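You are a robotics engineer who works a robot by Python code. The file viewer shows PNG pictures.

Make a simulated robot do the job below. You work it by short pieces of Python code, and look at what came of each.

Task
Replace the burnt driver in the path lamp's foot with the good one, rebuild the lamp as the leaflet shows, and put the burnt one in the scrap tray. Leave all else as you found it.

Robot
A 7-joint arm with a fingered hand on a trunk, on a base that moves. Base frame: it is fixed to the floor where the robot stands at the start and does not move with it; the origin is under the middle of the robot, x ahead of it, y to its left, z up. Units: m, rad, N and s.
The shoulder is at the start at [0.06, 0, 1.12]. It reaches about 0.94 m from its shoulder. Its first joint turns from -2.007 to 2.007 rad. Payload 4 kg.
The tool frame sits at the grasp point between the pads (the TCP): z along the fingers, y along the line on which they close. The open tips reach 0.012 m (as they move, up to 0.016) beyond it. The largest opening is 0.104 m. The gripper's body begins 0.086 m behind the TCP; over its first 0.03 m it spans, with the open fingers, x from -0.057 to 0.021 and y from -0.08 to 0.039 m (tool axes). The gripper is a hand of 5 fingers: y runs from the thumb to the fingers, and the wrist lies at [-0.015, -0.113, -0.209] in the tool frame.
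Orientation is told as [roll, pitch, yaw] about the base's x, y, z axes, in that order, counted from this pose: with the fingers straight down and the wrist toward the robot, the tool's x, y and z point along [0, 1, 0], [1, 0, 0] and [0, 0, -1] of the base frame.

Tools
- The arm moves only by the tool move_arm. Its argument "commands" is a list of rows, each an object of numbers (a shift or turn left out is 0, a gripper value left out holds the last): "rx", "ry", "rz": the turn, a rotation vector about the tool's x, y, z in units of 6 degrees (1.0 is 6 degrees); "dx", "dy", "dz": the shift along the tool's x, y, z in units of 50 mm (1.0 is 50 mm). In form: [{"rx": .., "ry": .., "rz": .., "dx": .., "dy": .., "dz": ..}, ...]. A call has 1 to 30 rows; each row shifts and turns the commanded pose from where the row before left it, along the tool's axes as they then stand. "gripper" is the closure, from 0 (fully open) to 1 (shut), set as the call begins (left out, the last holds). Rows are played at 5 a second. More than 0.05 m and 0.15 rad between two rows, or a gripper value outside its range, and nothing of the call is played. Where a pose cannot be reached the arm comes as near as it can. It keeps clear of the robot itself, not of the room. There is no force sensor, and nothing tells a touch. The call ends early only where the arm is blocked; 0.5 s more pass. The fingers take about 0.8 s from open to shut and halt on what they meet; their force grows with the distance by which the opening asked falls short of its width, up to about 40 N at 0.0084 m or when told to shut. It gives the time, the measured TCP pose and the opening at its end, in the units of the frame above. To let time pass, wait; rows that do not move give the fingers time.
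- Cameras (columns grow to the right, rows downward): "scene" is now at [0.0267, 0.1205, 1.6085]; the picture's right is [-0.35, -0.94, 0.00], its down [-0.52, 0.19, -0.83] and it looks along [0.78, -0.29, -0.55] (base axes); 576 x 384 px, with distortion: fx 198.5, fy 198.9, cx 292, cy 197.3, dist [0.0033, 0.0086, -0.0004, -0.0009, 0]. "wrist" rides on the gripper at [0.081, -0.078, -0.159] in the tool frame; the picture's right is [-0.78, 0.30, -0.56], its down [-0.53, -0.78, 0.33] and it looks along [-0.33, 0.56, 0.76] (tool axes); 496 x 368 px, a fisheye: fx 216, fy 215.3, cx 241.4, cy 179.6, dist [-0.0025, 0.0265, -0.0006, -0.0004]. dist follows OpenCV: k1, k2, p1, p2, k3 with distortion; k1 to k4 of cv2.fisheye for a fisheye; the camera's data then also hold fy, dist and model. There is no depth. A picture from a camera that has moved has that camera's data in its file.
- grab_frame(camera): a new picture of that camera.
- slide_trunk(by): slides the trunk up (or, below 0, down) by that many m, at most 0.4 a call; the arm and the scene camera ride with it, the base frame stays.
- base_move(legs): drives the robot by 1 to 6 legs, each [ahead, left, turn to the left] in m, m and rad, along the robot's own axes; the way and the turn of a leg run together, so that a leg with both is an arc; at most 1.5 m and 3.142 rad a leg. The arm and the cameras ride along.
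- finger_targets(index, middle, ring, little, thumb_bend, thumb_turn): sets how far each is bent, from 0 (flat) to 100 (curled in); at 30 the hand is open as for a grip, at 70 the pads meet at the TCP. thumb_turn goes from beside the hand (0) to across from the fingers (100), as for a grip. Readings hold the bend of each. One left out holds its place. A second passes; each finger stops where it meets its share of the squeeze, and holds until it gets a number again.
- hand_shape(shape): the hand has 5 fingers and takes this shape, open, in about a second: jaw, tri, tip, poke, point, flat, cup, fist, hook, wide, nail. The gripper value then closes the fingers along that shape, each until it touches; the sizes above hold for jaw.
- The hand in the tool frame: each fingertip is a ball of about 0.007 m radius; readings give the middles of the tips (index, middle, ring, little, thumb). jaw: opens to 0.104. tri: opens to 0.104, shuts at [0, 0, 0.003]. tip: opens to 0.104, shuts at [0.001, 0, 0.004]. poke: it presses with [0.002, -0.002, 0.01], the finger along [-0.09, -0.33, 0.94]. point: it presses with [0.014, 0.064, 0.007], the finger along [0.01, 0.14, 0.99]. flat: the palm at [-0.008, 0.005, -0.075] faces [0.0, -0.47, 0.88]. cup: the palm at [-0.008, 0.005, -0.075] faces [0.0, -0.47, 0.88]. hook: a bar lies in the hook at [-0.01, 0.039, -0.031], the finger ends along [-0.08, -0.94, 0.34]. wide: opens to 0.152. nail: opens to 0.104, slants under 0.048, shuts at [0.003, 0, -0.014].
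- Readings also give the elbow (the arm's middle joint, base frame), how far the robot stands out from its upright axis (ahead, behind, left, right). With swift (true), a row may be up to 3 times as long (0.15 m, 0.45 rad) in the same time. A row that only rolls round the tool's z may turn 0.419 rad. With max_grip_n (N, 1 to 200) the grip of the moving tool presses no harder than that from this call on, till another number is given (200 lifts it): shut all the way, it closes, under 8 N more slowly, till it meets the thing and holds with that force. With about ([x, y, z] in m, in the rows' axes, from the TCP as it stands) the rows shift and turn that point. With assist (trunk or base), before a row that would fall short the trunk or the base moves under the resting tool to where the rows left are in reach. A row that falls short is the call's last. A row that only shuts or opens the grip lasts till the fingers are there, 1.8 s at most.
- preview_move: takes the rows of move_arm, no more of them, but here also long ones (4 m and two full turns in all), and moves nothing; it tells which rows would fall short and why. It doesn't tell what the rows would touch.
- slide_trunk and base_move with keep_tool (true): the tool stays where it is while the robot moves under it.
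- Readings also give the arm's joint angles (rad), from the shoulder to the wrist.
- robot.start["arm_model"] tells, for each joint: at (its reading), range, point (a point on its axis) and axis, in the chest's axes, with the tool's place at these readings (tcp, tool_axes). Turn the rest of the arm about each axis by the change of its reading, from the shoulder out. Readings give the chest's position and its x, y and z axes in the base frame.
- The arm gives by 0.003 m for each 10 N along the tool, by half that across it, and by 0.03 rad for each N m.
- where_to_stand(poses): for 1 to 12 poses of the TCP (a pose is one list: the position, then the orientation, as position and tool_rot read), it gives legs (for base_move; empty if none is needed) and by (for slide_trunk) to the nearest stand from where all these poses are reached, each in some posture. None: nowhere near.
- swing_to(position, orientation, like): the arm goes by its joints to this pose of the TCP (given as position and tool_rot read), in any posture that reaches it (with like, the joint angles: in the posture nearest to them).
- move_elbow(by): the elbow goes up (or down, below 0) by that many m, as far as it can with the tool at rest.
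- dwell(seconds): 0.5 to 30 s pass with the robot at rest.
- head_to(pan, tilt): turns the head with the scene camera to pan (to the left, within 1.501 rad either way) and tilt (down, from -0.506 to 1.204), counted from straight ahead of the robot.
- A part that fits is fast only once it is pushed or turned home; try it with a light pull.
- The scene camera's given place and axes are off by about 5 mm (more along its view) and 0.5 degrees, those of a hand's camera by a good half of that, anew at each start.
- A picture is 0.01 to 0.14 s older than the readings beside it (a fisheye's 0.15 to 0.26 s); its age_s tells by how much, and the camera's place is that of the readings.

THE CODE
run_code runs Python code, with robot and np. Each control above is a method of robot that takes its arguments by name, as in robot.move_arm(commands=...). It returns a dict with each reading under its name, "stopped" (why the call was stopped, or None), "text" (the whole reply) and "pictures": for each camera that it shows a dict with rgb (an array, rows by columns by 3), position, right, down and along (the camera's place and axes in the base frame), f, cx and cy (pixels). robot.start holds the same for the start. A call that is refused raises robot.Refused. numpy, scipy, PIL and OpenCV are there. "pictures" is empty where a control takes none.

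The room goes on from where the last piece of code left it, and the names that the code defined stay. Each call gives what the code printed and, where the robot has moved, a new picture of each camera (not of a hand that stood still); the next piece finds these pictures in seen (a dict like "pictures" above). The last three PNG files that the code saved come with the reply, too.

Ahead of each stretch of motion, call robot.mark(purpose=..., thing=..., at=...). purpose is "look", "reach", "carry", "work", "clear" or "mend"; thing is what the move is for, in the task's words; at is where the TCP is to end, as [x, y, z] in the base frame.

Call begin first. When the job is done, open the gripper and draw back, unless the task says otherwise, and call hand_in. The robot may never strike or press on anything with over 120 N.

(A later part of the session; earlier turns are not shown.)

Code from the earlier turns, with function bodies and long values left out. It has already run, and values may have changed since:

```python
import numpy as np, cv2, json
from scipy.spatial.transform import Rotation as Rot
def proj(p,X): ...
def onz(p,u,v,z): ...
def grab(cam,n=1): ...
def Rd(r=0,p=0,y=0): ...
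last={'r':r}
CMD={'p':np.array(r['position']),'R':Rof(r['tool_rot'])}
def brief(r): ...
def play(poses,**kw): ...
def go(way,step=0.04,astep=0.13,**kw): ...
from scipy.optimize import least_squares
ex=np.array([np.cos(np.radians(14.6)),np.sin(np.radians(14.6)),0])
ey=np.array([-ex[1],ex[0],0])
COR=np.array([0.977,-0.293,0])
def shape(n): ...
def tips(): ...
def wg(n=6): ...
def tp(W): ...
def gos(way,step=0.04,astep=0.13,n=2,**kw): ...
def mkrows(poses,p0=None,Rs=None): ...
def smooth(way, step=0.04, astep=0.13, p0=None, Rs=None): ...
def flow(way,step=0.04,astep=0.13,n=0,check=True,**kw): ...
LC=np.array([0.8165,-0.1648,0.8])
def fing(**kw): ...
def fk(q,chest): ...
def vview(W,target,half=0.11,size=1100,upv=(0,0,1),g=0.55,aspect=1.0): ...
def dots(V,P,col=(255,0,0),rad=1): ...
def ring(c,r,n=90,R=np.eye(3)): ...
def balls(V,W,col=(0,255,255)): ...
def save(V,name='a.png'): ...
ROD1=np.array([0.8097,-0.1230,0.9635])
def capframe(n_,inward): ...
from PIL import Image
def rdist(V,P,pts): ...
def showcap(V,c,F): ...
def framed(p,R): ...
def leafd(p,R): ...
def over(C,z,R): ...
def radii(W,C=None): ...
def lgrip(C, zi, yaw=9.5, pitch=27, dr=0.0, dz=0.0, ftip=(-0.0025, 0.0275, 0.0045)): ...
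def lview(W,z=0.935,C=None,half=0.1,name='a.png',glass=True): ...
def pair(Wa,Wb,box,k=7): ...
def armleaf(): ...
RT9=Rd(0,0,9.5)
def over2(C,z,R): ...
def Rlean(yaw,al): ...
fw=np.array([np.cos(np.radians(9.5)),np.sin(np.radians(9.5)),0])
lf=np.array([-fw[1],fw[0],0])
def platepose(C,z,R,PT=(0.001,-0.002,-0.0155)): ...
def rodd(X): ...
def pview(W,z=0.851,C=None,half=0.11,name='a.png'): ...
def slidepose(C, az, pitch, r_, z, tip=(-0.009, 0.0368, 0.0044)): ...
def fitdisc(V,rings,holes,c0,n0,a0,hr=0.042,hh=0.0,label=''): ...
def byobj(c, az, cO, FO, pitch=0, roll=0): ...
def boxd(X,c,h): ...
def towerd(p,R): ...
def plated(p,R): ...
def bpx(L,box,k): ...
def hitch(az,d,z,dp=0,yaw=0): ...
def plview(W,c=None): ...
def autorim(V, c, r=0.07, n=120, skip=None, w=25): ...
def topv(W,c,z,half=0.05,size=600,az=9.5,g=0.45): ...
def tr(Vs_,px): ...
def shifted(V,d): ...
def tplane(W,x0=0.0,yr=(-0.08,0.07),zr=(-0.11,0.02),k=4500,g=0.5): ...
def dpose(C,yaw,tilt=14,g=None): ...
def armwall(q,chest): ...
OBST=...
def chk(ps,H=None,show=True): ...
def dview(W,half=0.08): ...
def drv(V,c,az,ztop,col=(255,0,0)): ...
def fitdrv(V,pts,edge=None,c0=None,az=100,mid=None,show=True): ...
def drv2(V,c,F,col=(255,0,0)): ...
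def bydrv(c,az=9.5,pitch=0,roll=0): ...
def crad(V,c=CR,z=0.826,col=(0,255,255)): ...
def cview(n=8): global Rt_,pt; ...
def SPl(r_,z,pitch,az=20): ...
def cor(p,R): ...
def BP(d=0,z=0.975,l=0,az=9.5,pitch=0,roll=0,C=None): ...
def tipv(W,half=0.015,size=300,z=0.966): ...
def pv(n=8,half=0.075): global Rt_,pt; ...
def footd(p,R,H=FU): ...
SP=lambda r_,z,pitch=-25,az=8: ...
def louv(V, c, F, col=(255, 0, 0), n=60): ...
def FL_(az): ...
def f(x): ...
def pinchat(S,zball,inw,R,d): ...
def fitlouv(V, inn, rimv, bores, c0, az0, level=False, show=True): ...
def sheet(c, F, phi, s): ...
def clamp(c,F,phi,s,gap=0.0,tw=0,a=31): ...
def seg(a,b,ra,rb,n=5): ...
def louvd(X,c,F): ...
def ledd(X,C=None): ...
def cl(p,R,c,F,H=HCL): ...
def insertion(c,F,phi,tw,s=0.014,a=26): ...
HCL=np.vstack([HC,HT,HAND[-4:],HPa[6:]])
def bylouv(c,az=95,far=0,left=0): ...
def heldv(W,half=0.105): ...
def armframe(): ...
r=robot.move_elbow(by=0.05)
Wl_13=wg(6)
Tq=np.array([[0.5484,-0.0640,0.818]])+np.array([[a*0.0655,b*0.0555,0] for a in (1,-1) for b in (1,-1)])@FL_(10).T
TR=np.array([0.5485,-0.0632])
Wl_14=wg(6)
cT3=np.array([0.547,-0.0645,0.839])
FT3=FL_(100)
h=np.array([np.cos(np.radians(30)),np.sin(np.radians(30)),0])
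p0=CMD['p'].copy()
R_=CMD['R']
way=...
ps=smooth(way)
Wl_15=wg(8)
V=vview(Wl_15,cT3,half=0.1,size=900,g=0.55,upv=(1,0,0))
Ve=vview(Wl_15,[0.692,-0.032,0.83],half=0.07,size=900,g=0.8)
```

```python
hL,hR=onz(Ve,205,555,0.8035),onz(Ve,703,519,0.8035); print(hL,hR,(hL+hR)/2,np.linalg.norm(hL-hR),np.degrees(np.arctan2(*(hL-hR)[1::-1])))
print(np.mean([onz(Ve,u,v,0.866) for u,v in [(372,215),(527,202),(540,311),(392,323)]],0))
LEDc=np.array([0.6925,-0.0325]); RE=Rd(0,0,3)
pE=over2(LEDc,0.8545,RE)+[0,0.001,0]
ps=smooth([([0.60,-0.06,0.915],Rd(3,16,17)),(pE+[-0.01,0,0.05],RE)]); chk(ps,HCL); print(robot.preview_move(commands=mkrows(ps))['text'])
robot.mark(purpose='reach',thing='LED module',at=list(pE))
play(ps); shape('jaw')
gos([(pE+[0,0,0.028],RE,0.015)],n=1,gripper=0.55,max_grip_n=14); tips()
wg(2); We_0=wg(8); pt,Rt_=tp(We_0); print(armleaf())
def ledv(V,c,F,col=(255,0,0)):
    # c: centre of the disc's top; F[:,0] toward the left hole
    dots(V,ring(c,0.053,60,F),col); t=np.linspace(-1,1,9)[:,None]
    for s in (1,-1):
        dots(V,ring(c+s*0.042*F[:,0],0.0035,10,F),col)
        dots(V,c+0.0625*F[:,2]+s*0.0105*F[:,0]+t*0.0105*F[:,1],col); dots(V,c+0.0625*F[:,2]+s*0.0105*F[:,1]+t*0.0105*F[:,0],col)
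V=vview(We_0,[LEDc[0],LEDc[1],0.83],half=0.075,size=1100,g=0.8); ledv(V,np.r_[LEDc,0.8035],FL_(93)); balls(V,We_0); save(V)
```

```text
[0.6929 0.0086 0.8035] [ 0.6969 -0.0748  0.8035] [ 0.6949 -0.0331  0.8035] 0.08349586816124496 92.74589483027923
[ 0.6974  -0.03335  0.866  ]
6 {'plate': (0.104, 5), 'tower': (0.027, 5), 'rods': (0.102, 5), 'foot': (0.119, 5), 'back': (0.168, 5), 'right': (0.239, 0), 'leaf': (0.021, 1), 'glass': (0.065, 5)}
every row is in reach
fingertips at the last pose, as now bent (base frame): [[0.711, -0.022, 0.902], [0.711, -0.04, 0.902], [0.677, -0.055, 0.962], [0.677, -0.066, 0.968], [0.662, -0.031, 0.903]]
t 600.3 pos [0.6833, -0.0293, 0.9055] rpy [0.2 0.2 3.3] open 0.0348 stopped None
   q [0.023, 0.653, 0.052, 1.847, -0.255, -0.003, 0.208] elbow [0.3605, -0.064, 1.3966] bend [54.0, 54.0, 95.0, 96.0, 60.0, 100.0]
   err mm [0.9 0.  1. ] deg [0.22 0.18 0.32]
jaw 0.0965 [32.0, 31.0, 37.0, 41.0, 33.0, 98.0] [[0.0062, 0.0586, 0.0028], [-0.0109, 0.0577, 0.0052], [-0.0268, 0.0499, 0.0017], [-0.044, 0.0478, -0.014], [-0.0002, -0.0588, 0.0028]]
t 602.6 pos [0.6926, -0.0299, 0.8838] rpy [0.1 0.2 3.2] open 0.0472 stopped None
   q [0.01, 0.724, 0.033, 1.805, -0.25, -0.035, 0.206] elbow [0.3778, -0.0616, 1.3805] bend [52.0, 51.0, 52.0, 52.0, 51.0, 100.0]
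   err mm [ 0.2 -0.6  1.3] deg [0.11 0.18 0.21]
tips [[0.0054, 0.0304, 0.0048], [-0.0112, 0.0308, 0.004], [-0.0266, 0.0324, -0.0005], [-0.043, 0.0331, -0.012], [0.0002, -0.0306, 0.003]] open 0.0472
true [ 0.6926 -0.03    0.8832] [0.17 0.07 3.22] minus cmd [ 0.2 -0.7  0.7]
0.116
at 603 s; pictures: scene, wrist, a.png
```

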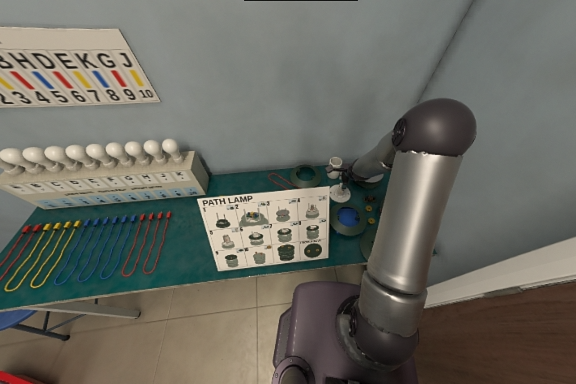

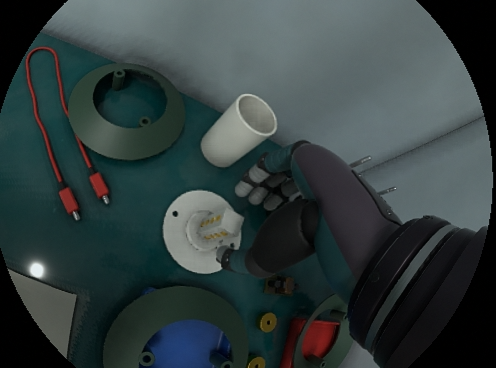

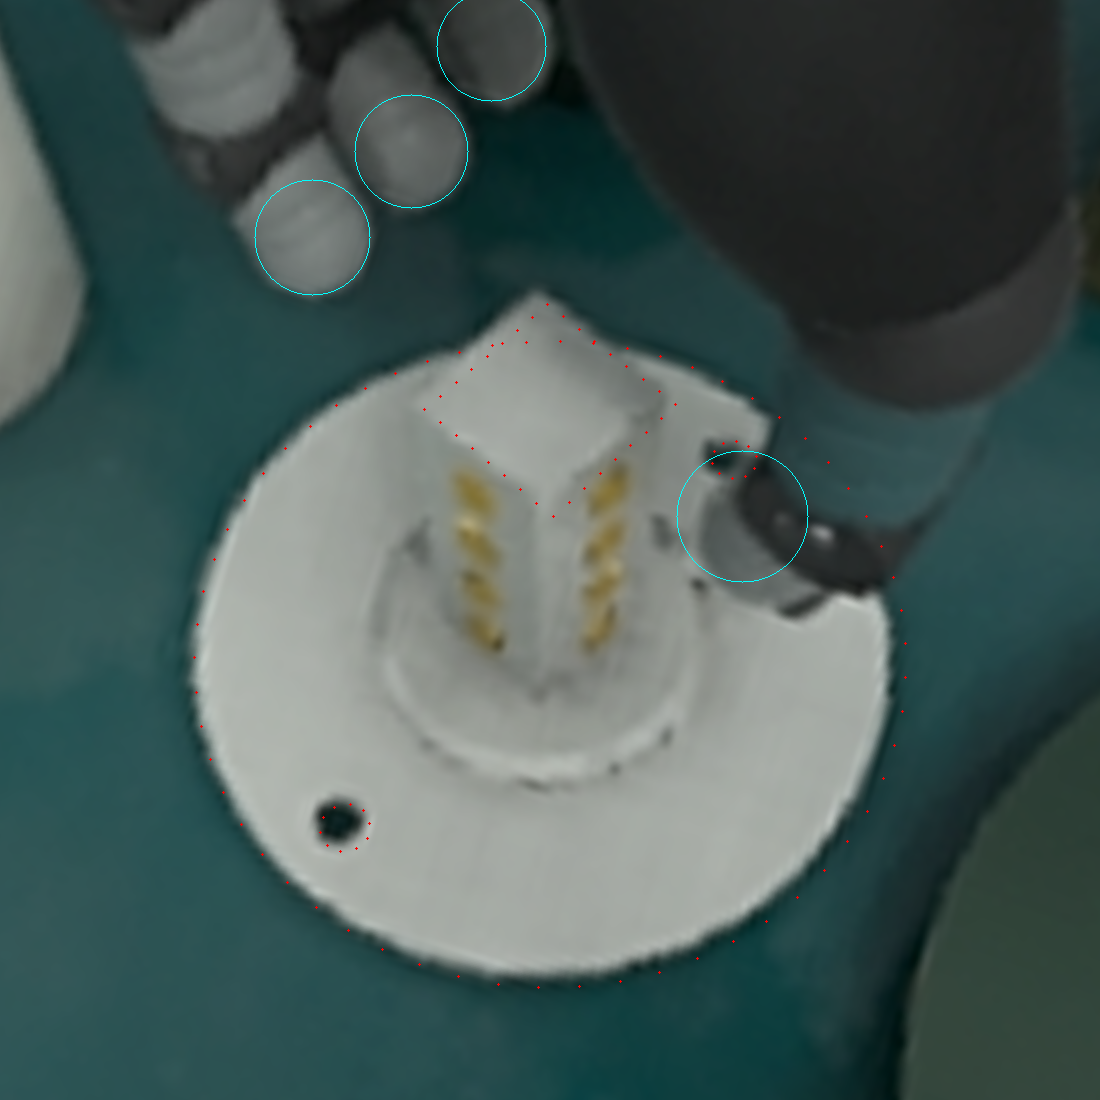

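```python
gos([(pE,RE,0.012)],n=0)
fing(index=72,middle=72,thumb_bend=72)
robot.mark(purpose='carry',thing='LED module',at=list(over2(LC,0.9045,RT9)))
go([(pE+[0,0,0.008],RE,0.004),(pE+[0,-0.003,0.045],RE,0.015)]); tips()
wg(2); We_1=wg(8); pt,Rt_=tp(We_1)
V=vview(We_1,[LEDc[0],LEDc[1],0.865],half=0.07,size=1100,g=0.8); ledv(V,np.r_[0.694,-0.035,0.8485],FL_(93)); balls(V,We_1); save(V)
```

```text
t 603.7 pos [0.6928, -0.0286, 0.8555] rpy [0.2 0.2 3.2] open 0.0465 stopped None
   q [-0.016, 0.792, 0.003, 1.799, -0.237, -0.098, 0.208] elbow [0.3934, -0.0556, 1.3663] bend [52.0, 52.0, 52.0, 52.0, 52.0, 100.0]
   err mm [0.4 0.7 1. ] deg [0.22 0.18 0.21]
bend [57.0, 59.0, 52.0, 52.0, 69.0, 100.0] open 0.0178 
  tips [[0.0071, 0.0207, 0.0054], [-0.0112, 0.0212, 0.0056], [-0.0266, 0.0324, -0.0005], [-0.043, 0.0331, -0.012], [0.001, -0.0113, 0.0033]] 
  span [0.0326 0.0348 0.0518 0.0644]
t 606.5 pos [0.692, -0.0339, 0.8998] rpy [0.1 0.2 3.2] open 0.0178 stopped None
   q [0.037, 0.688, 0.059, 1.812, -0.255, -0.002, 0.197] elbow [0.3706, -0.0695, 1.3902] bend [57.0, 57.0, 52.0, 52.0, 72.0, 100.0]
   err mm [-0.4 -1.6  0.3] deg [0.11 0.18 0.21]
tips [[0.0075, 0.0219, 0.0061], [-0.0126, 0.0218, 0.0057], [-0.0266, 0.0324, -0.0005], [-0.043, 0.0331, -0.012], [-0.0012, -0.0104, 0.0043]] open 0.0178
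true [ 0.6898 -0.0326  0.898 ] [0.17 0.21 3.15] minus cmd [-2.6 -0.3 -1.5]
at 607 s; pictures: scene, wrist, a.png
```

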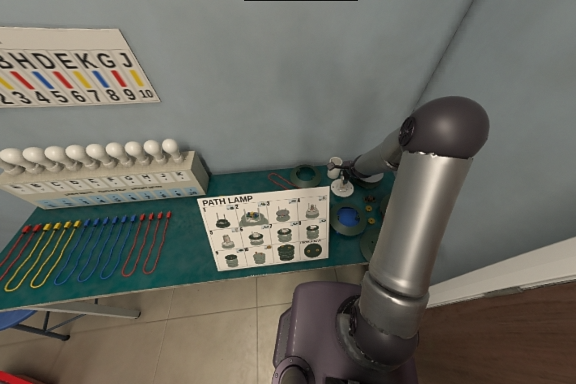

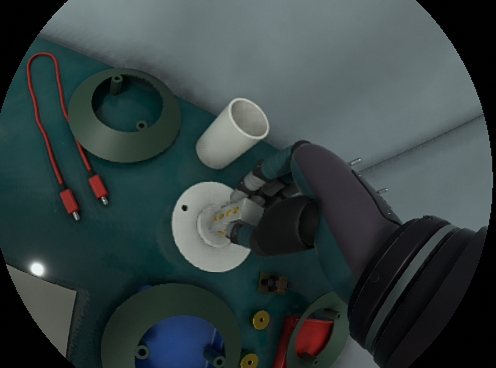

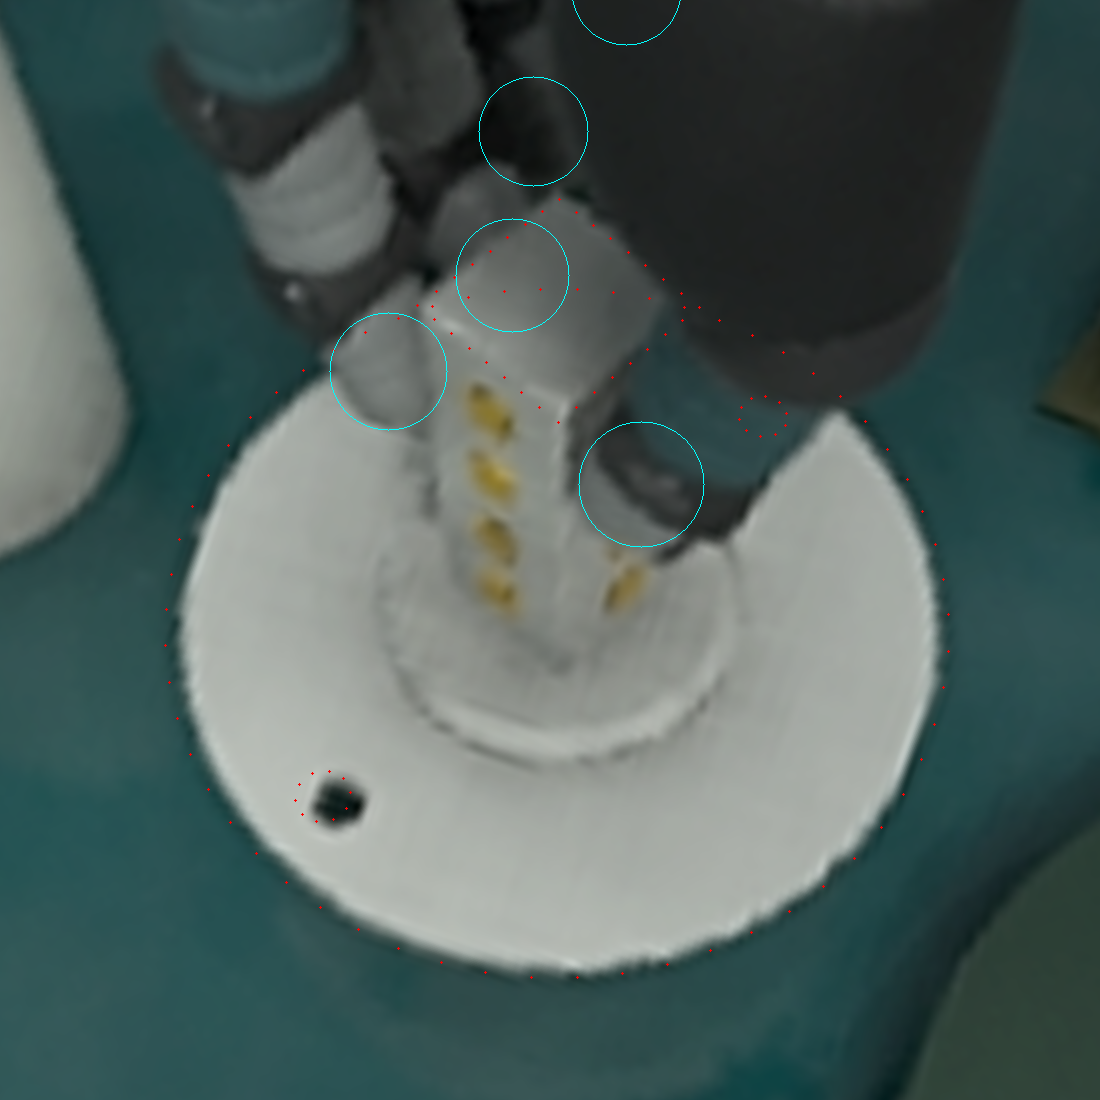

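```python
import inspect, linecache
wg(2); W=wg(6); pt,Rt_=tp(W)
V=vview(W,(0.694,-0.035,0.86),half=0.075,size=1100)
save(V,'a.png')
Image.fromarray(cv2.resize(W['rgb'],None,fx=2,fy=2,interpolation=cv2.INTER_CUBIC)).save('b.png')
S=grab('scene',4)
Image.fromarray(cv2.resize(S['rgb'],None,fx=2,fy=2,interpolation=cv2.INTER_CUBIC)).save('c.png')
print(OBST.keys())
```

```text
true [ 0.6898 -0.0326  0.898 ] [0.17 0.21 3.15] minus cmd [-2.6 -0.3 -1.5]
dict_keys(['plate', 'tower', 'rods', 'foot', 'back', 'right', 'leaf', 'glass'])
at 607 s; pictures: a.png, b.png, c.png
```

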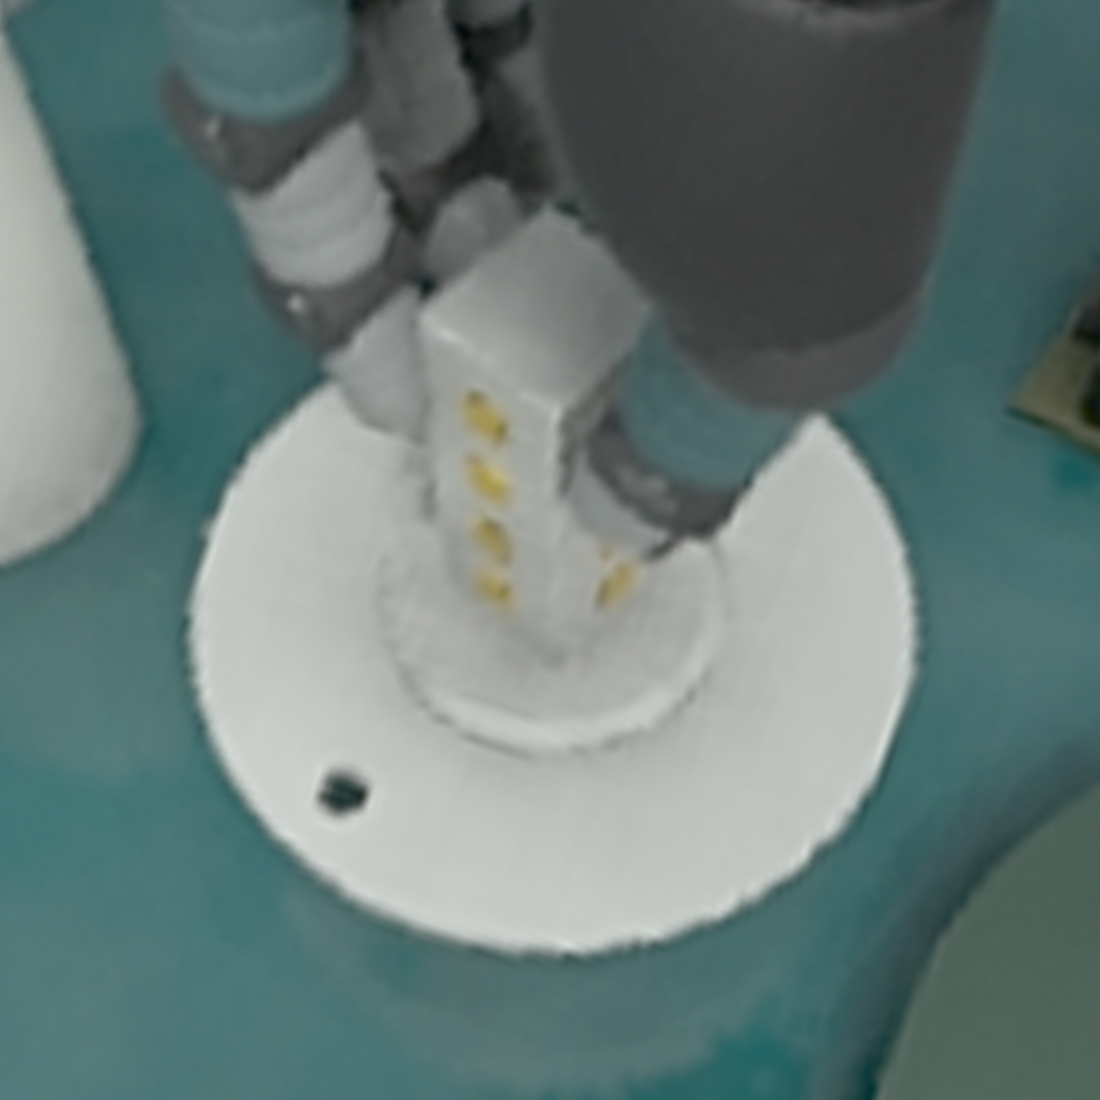

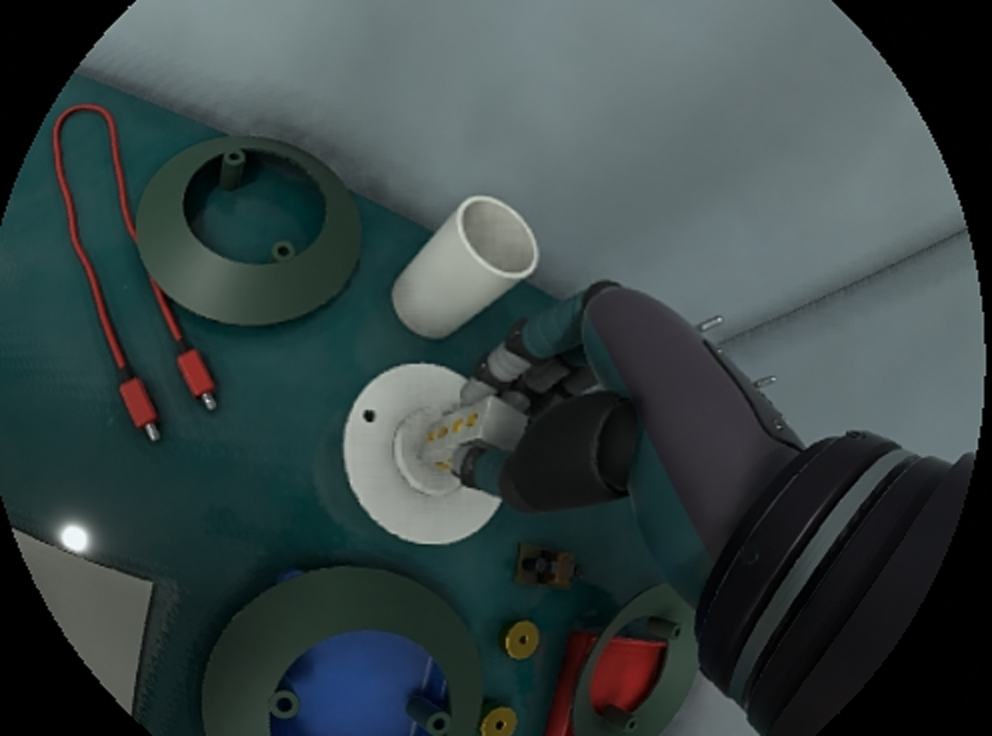

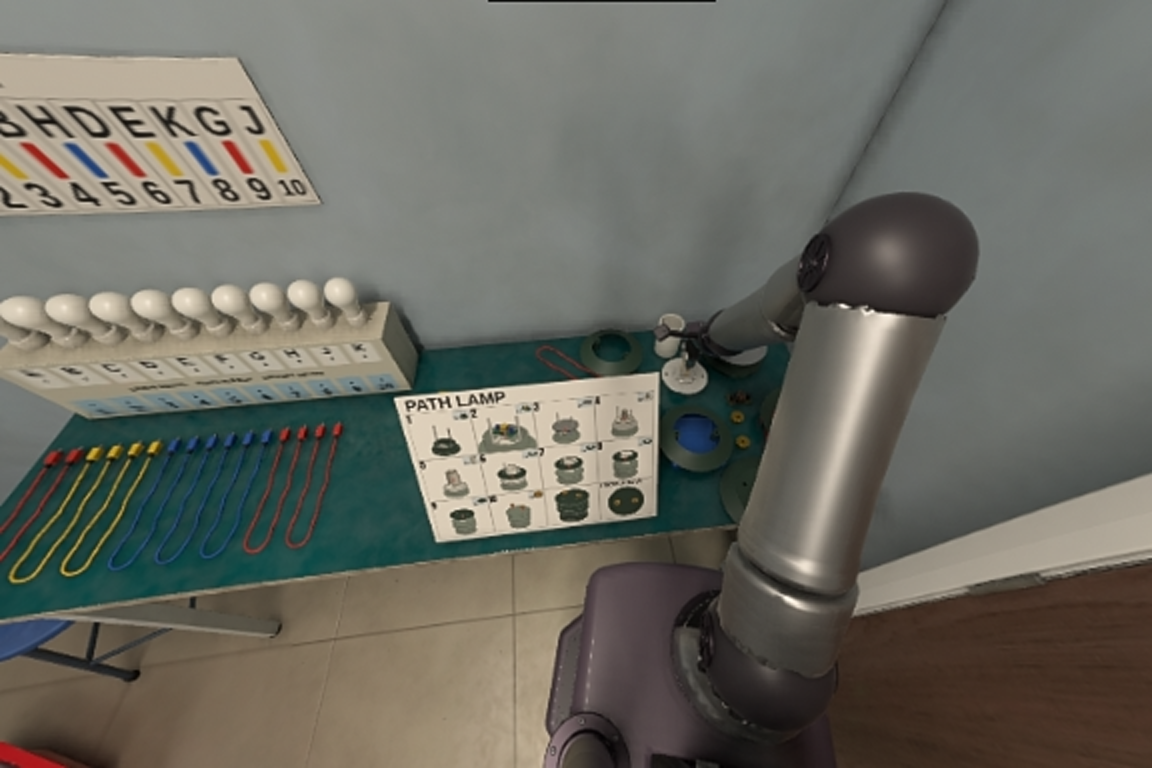

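```python
g=cv2.cvtColor(V['rgb'],cv2.COLOR_RGB2GRAY).astype(float)
from scipy.ndimage import map_coordinates, gaussian_filter
def edgepts(V,c0,r0,angs,w=25,ch=0,sign=-1):
    g=gaussian_filter(V['rgb'][:,:,ch].astype(float),2); out=[]
    for a in np.radians(angs):
        d=np.array([np.cos(a),np.sin(a)]); rr=np.arange(r0-w,r0+w,0.5); P=np.array(c0)+rr[:,None]*d
        v=map_coordinates(g,[P[:,1],P[:,0]],order=1); gr=np.gradient(v)*sign; i=np.argmax(gr); out.append(P[i])
    return np.array(out)
rim=edgepts(V,(553,630),345,np.arange(-35,226,6),w=45)
print(rim.round(0)[::4])
hole=(343,793)
cor=[(419,321),(555,410),(551,207)]
def fitled(V,rim,hole,cor,c0,fixr=None,zprior=None):
    F0=capframe(np.array([0,0,1.]),np.array([np.cos(np.radians(95)),np.sin(np.radians(95)),0]))
    def un(x): return x[:3],F0@Rot.from_rotvec(x[3:6]).as_matrix()
    def f(x):
        c,F=un(x); r=[rdist(V,ring(c,x[6],180,F),rim)]
        r.append(3*(proj(V,c+0.042*F[:,0])[0]-hole))
        # F[:,0] left, F[:,1] toward robot
        T=[c+x[8]*F[:,2]+x[7]*(F[:,0]-F[:,1]),c+x[8]*F[:,2]+x[7]*(F[:,0]+F[:,1]),c+x[8]*F[:,2]+x[7]*(-F[:,0]-F[:,1])]
        r.append((proj(V,T)-np.array(cor)).ravel())
        if zprior: r.append([(x[2]-zprior)*1000])
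        return np.concatenate(r)
    so=least_squares(f,np.r_[c0,0,0,0,0.052,0.0105,0.061],x_scale=[.001]*3+[.01]*3+[.001]*3,loss='soft_l1',f_scale=3); c,F=un(so.x)
    n_=F[:,2]; print('centre',c.round(4),'far down %.1f right down %.1f'%(np.degrees(np.arcsin(n_@fw)),np.degrees(np.arcsin(-n_@lf))),'holes az %.1f'%np.degrees(np.arctan2(F[1,0],F[0,0])),'r,hw,h',so.x[6:].round(4),'rms %.1f'%np.sqrt((so.fun**2).mean()))
    return c,F
c,F=fitled(V,rim,hole,cor,(0.694,-0.035,0.8485))
c2,F2=fitled(V,rim,hole,cor,(0.694,-0.035,0.8485),zprior=0.8475)
U=dict(V); U['rgb']=V['rgb'].copy(); ledv(U,c,F)
for u,v in rim: cv2.circle(U['rgb'],(int(u),int(v)),2,(0,0,255),-1)
save(U)
```

```text
[[837. 431.]
 [905. 561.]
 [900. 710.]
 [829. 838.]
 [714. 921.]
 [581. 953.]
 [448. 936.]
 [325. 875.]
 [226. 769.]
 [191. 624.]
 [233. 481.]]
centre [ 0.6957 -0.0371  0.842 ] far down -0.2 right down -0.6 holes az 94.6 r,hw,h [0.0527 0.0102 0.068 ] rms 2.3
centre [ 0.6956 -0.037   0.8423] far down -0.2 right down -0.5 holes az 94.7 r,hw,h [0.0526 0.0102 0.0678] rms 2.4
at 607 s; pictures: a.png
```

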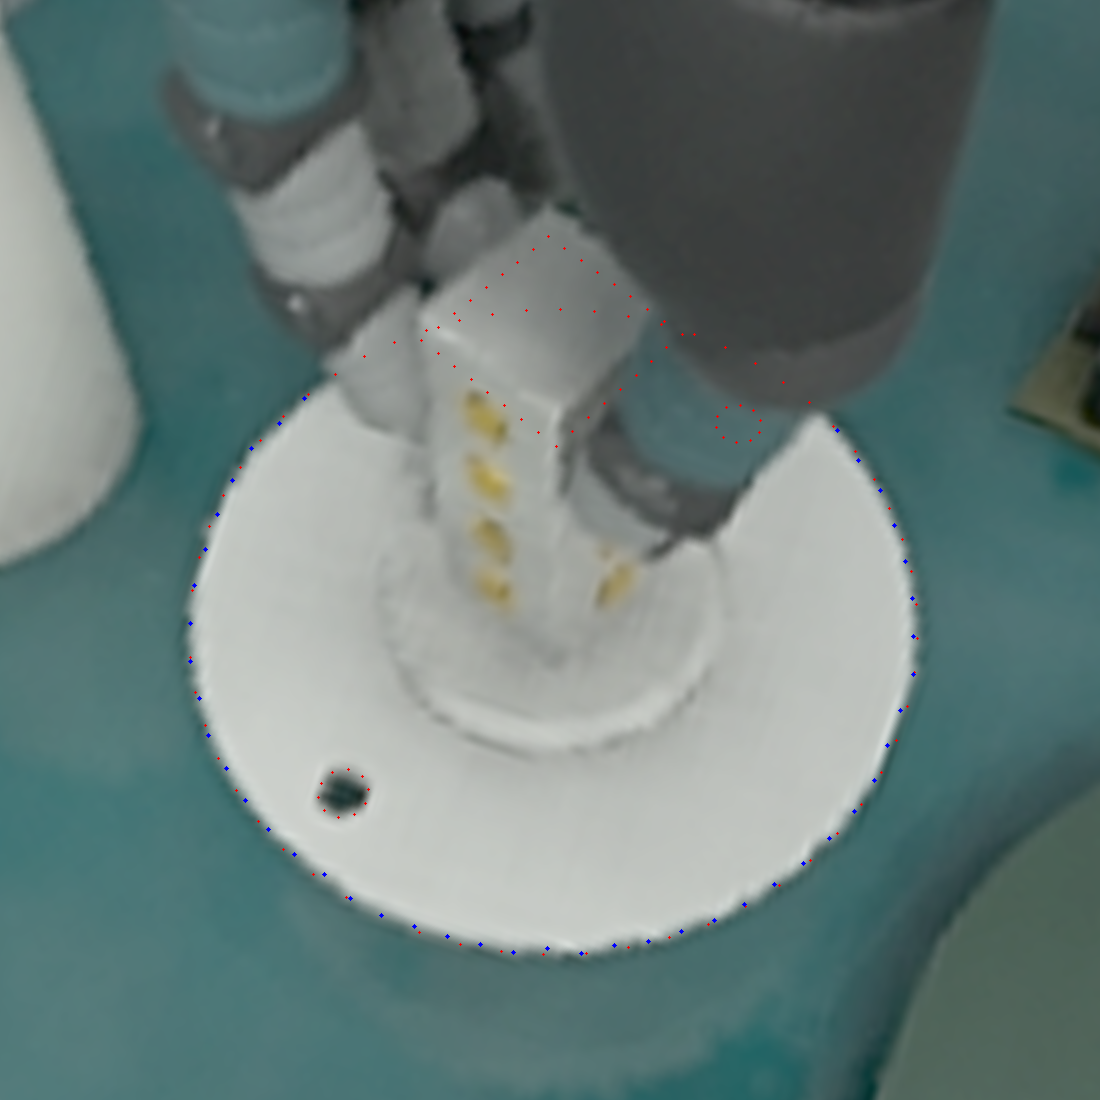

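```python
o=np.array(V['position']); s=(o[2]-0.846)/(o[2]-c[2]); cW=o+(c-o)*s
cE=Rt_.T@(cW-pt); FE=Rt_.T@F; print(cE.round(4)); hrE=0.042*s; rE=0.0527*s
RL8=Rd(0,0,8.0)
pE=np.array([0.8166,-0.1648,0])-RL8@cE; pE[2]=1.030; print(pE)
way=[((0.705,-0.045,0.96),None),((0.745,-0.088,1.025),Rd(0,0,6)),((0.79,-0.138,1.033),RL8),(pE,RL8,0.02)]
ps=smooth(way,0.035)
for p,R in ps:
    cc=p+R@cE; print(cc.round(3),round(np.hypot(*(cc[:2]-ROD1[:2]))-0.055,3),round(cc[2]-0.002-0.965,3))
robot.mark(purpose='carry',thing='LED module',at=[float(v) for v in pE])
flow(way,0.035,n=1)
wg(2); W=wg(6); pt,Rt_=tp(W); cc=pt+Rt_@cE; print(cc)
V=vview(W,cc+[0,0,-0.02],half=0.09,size=1100); save(V)
```

```text
[-0.0033  0.0043  0.052 ]
[ 0.8118793  -0.16211272  1.03      ]
[ 0.702 -0.041  0.882] 0.08 -0.085
[ 0.711 -0.05   0.913] 0.068 -0.054
[ 0.725 -0.064  0.945] 0.048 -0.022
[ 0.743 -0.083  0.969] 0.023 0.002
[ 0.764 -0.106  0.977] -0.006 0.01
[ 0.788 -0.133  0.981] -0.031 0.014
[ 0.805 -0.152  0.981] -0.026 0.014
[ 0.817 -0.165  0.978] -0.013 0.011
t 609.2 pos [0.8121, -0.1625, 1.0308] rpy [ 0.  -0.1  8. ] open 0.0179 stopped None
   q [0.504, 0.817, 0.483, 1.178, -0.188, 0.595, -0.284] elbow [0.3705, -0.1834, 1.3582] bend [57.0, 57.0, 52.0, 52.0, 72.0, 100.0]
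   err mm [ 0.2 -0.4  0.8] deg [ 0.01 -0.06 -0.04]
true [ 0.8118 -0.1622  1.0312] [-0.08  0.02  7.86] minus cmd [-0.1 -0.1  1.2]
[ 0.81651194 -0.16499783  0.97923718]
at 609 s; pictures: scene, wrist, a.png
```

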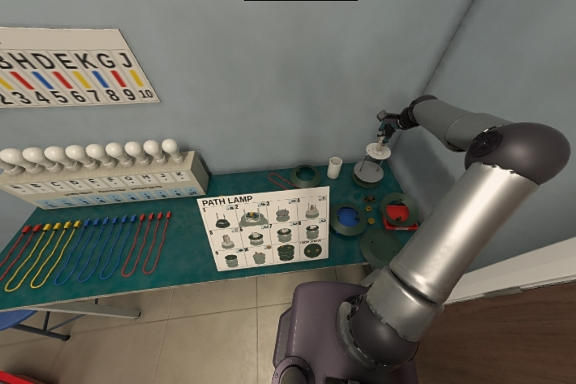

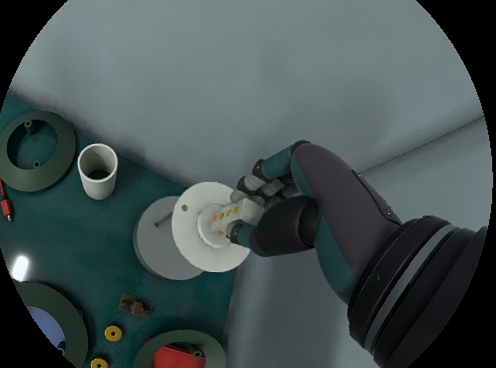

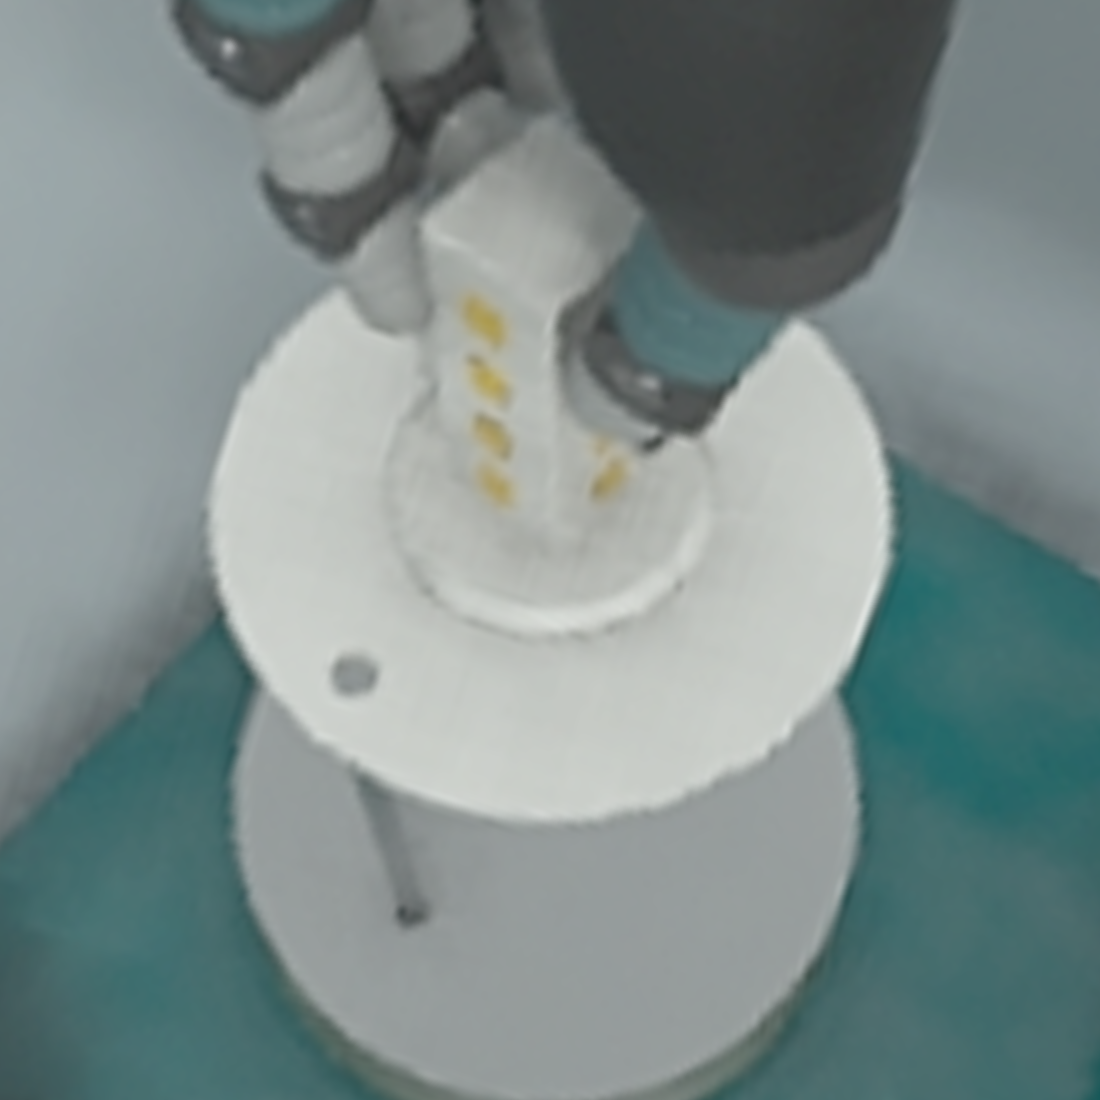

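```python
hz=onz(V,355,675,cc[2]); ft=onz(V,412,914,0.849); print('hole',hz,'rod foot',ft,'model hole',(cc+hrE*(Rt_@FE)[:,0]).round(4))
U=dict(V); U['rgb']=V['rgb'].copy()
dots(U,np.array([[hz[0],hz[1],z] for z in np.arange(0.849,0.98,0.005)]))
dots(U,np.array([[ROD1[0],ROD1[1],z] for z in np.arange(0.849,0.966,0.005)]),(0,0,255))
prim=edgepts(V,(547,815),300,list(np.arange(-15,30,5))+list(np.arange(150,200,5)),w=40,ch=0)
P=np.array([onz(V,u,v,0.8495) for u,v in prim])
for u,v in prim: cv2.circle(U['rgb'],(int(u),int(v)),2,(0,255,255),-1)
prim2=edgepts(V,(547,815),290,list(np.arange(35,70,5))+list(np.arange(110,150,5)),w=20,ch=2)
for u,v in prim2: cv2.circle(U['rgb'],(int(u),int(v)),2,(255,0,255),-1)
P=np.vstack([P,[onz(V,u,v,0.8485) for u,v in prim2]])
so=least_squares(lambda x:np.hypot(P[:,0]-x[0],P[:,1]-x[1])-x[2],[0.816,-0.165,0.065],loss='soft_l1',f_scale=0.0005); print(so.x.round(4),np.degrees(np.arctan2(*(ft[:2]-so.x[:2])[::-1])),np.hypot(*(ft[:2]-so.x[:2])))
save(U)
```

```text
hole [ 0.8095 -0.1243  0.9792] rod foot [ 0.8091 -0.1216  0.849 ] model hole [ 0.8098 -0.1243  0.9787]
[ 0.8163 -0.1637  0.0703] 99.68510565883332 0.04268280793408964
at 609 s; pictures: a.png
```

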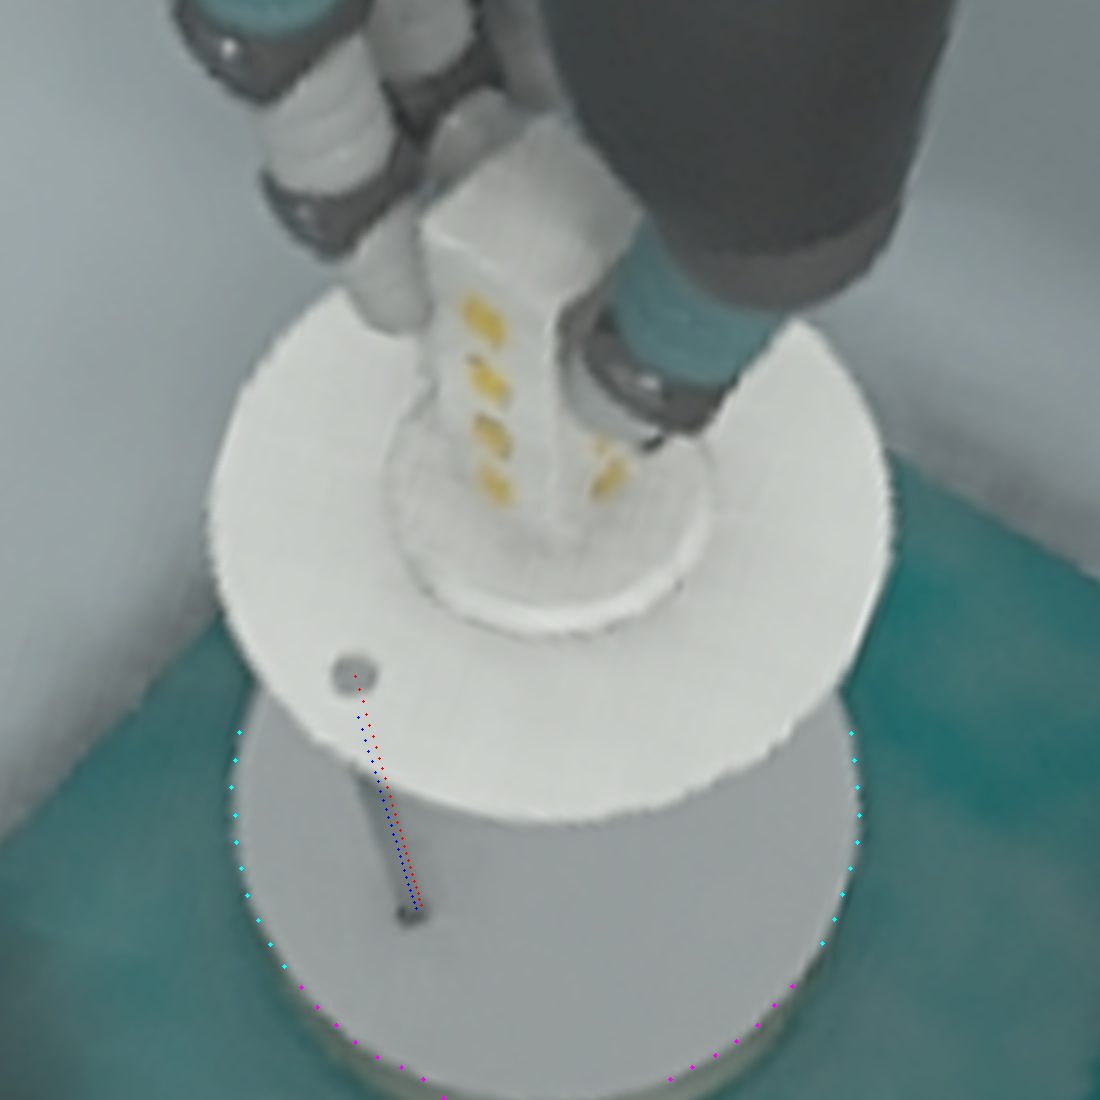

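```python
pE=np.array([0.8123,-0.1603,1.0185])
robot.mark(purpose='carry',thing='LED module',at=[0.8123,-0.1603,0.9045])
gos([(pE,RL8)],step=0.006,n=1)
wg(2); W=wg(6); pt,Rt_=tp(W); cc=pt+Rt_@cE; print(cc)
V=vview(W,cc+[0,0,-0.02],half=0.09,size=1100); save(V)
V2=vview(W,cc+hrE*(Rt_@FE)[:,0]+[0,0,-0.02],half=0.035,size=800); save(V2,'b.png')
```

```text
t 610.1 pos [0.8136, -0.1599, 1.0202] rpy [-0.1 -0.1  8. ] open 0.0179 stopped None
   q [0.499, 0.827, 0.476, 1.192, -0.19, 0.569, -0.281] elbow [0.3735, -0.1814, 1.3585] bend [57.0, 57.0, 52.0, 52.0, 72.0, 100.0]
   err mm [1.3 0.4 1.7] deg [-0.11 -0.07 -0.04]
true [ 0.8124 -0.1601  1.0194] [-0.02 -0.06  7.9 ] minus cmd [0.1 0.2 0.9]
[ 0.81712822 -0.16277297  0.96746577]
at 610 s; pictures: scene, wrist, a.png, b.png
```

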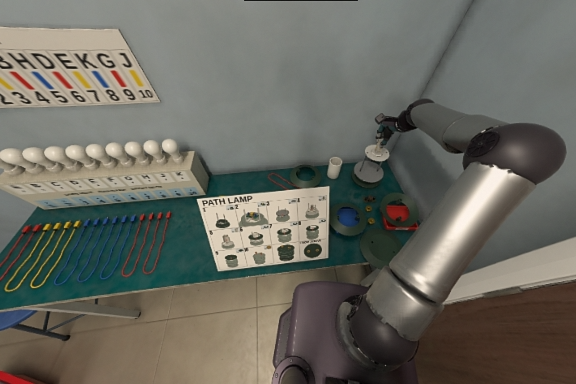

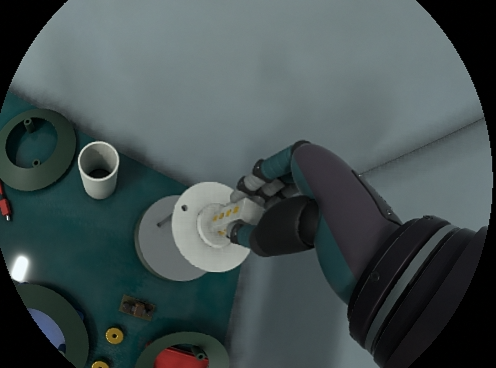

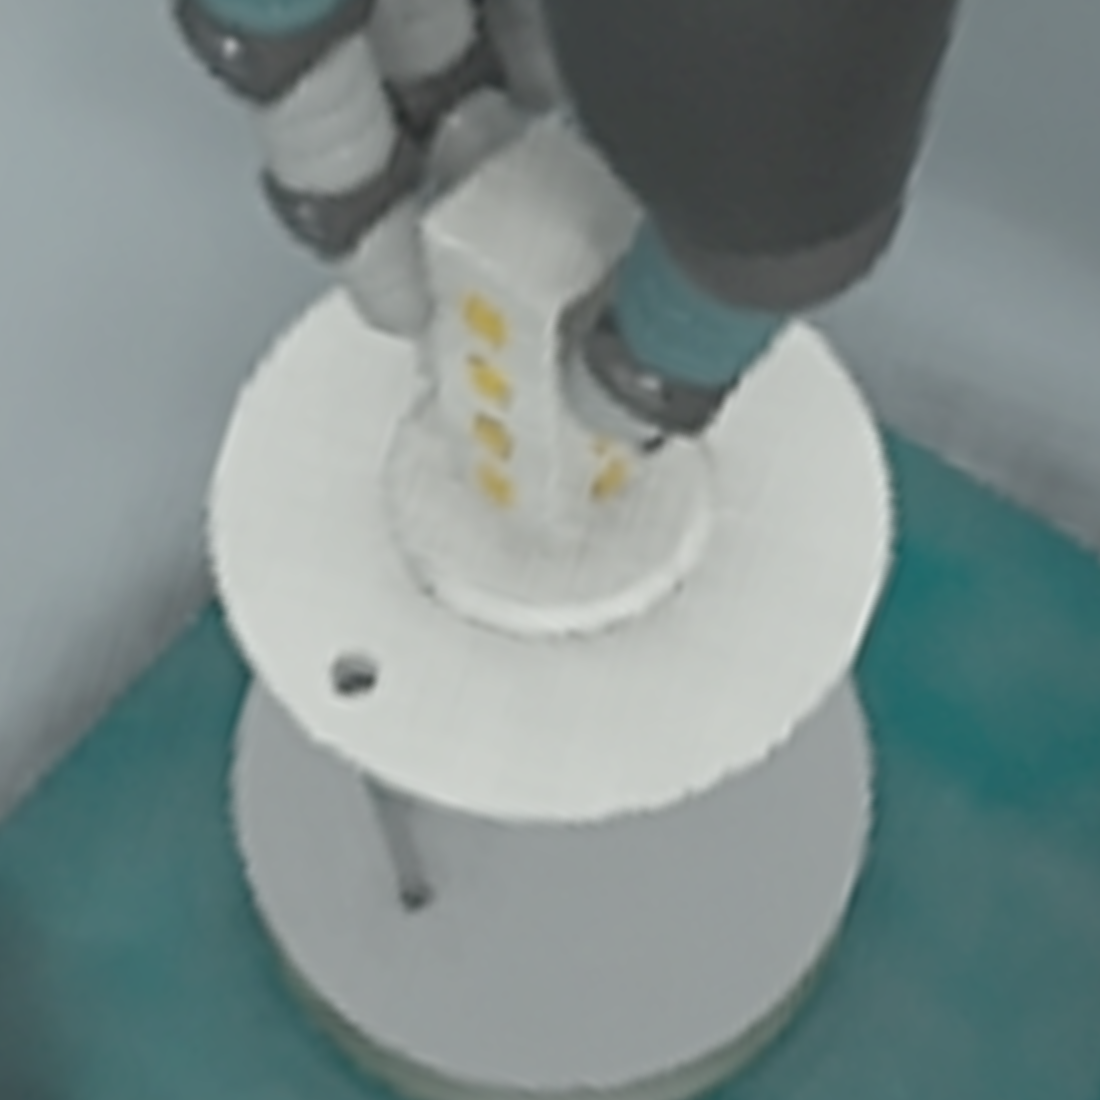

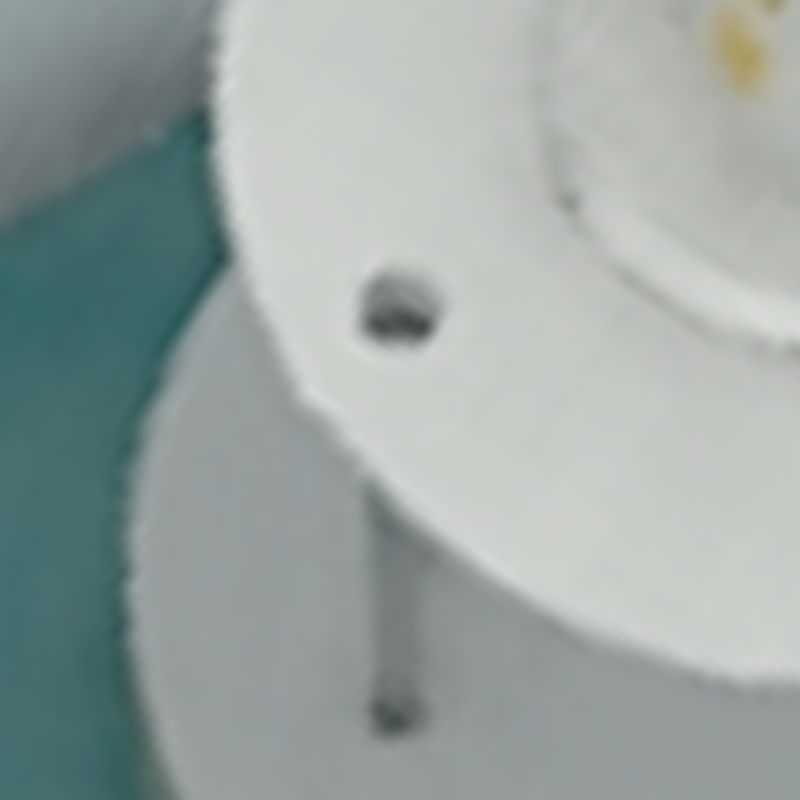

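```python
pE=np.array([0.8122,-0.1602,1.0100])
gos([(pE,RL8)],step=0.004,n=1)
wg(2); W=wg(6); pt,Rt_=tp(W); cc=pt+Rt_@cE; print(cc)
V=vview(W,cc+[0,0,-0.02],half=0.09,size=1100); save(V)
```

```text
t 611.0 pos [0.8122, -0.1596, 1.0127] rpy [ 0.  -0.1  8. ] open 0.0179 stopped None
   q [0.497, 0.838, 0.473, 1.201, -0.192, 0.552, -0.283] elbow [0.3717, -0.1829, 1.353] bend [57.0, 57.0, 52.0, 52.0, 72.0, 100.0]
   err mm [0.  0.6 2.7] deg [ 0.01 -0.06 -0.04]
true [ 0.8117 -0.1603  1.0115] [-0.05 -0.06  7.91] minus cmd [-0.5 -0.1  1.5]
[ 0.81646428 -0.16298844  0.95952046]
at 611 s; pictures: scene, wrist, a.png
```

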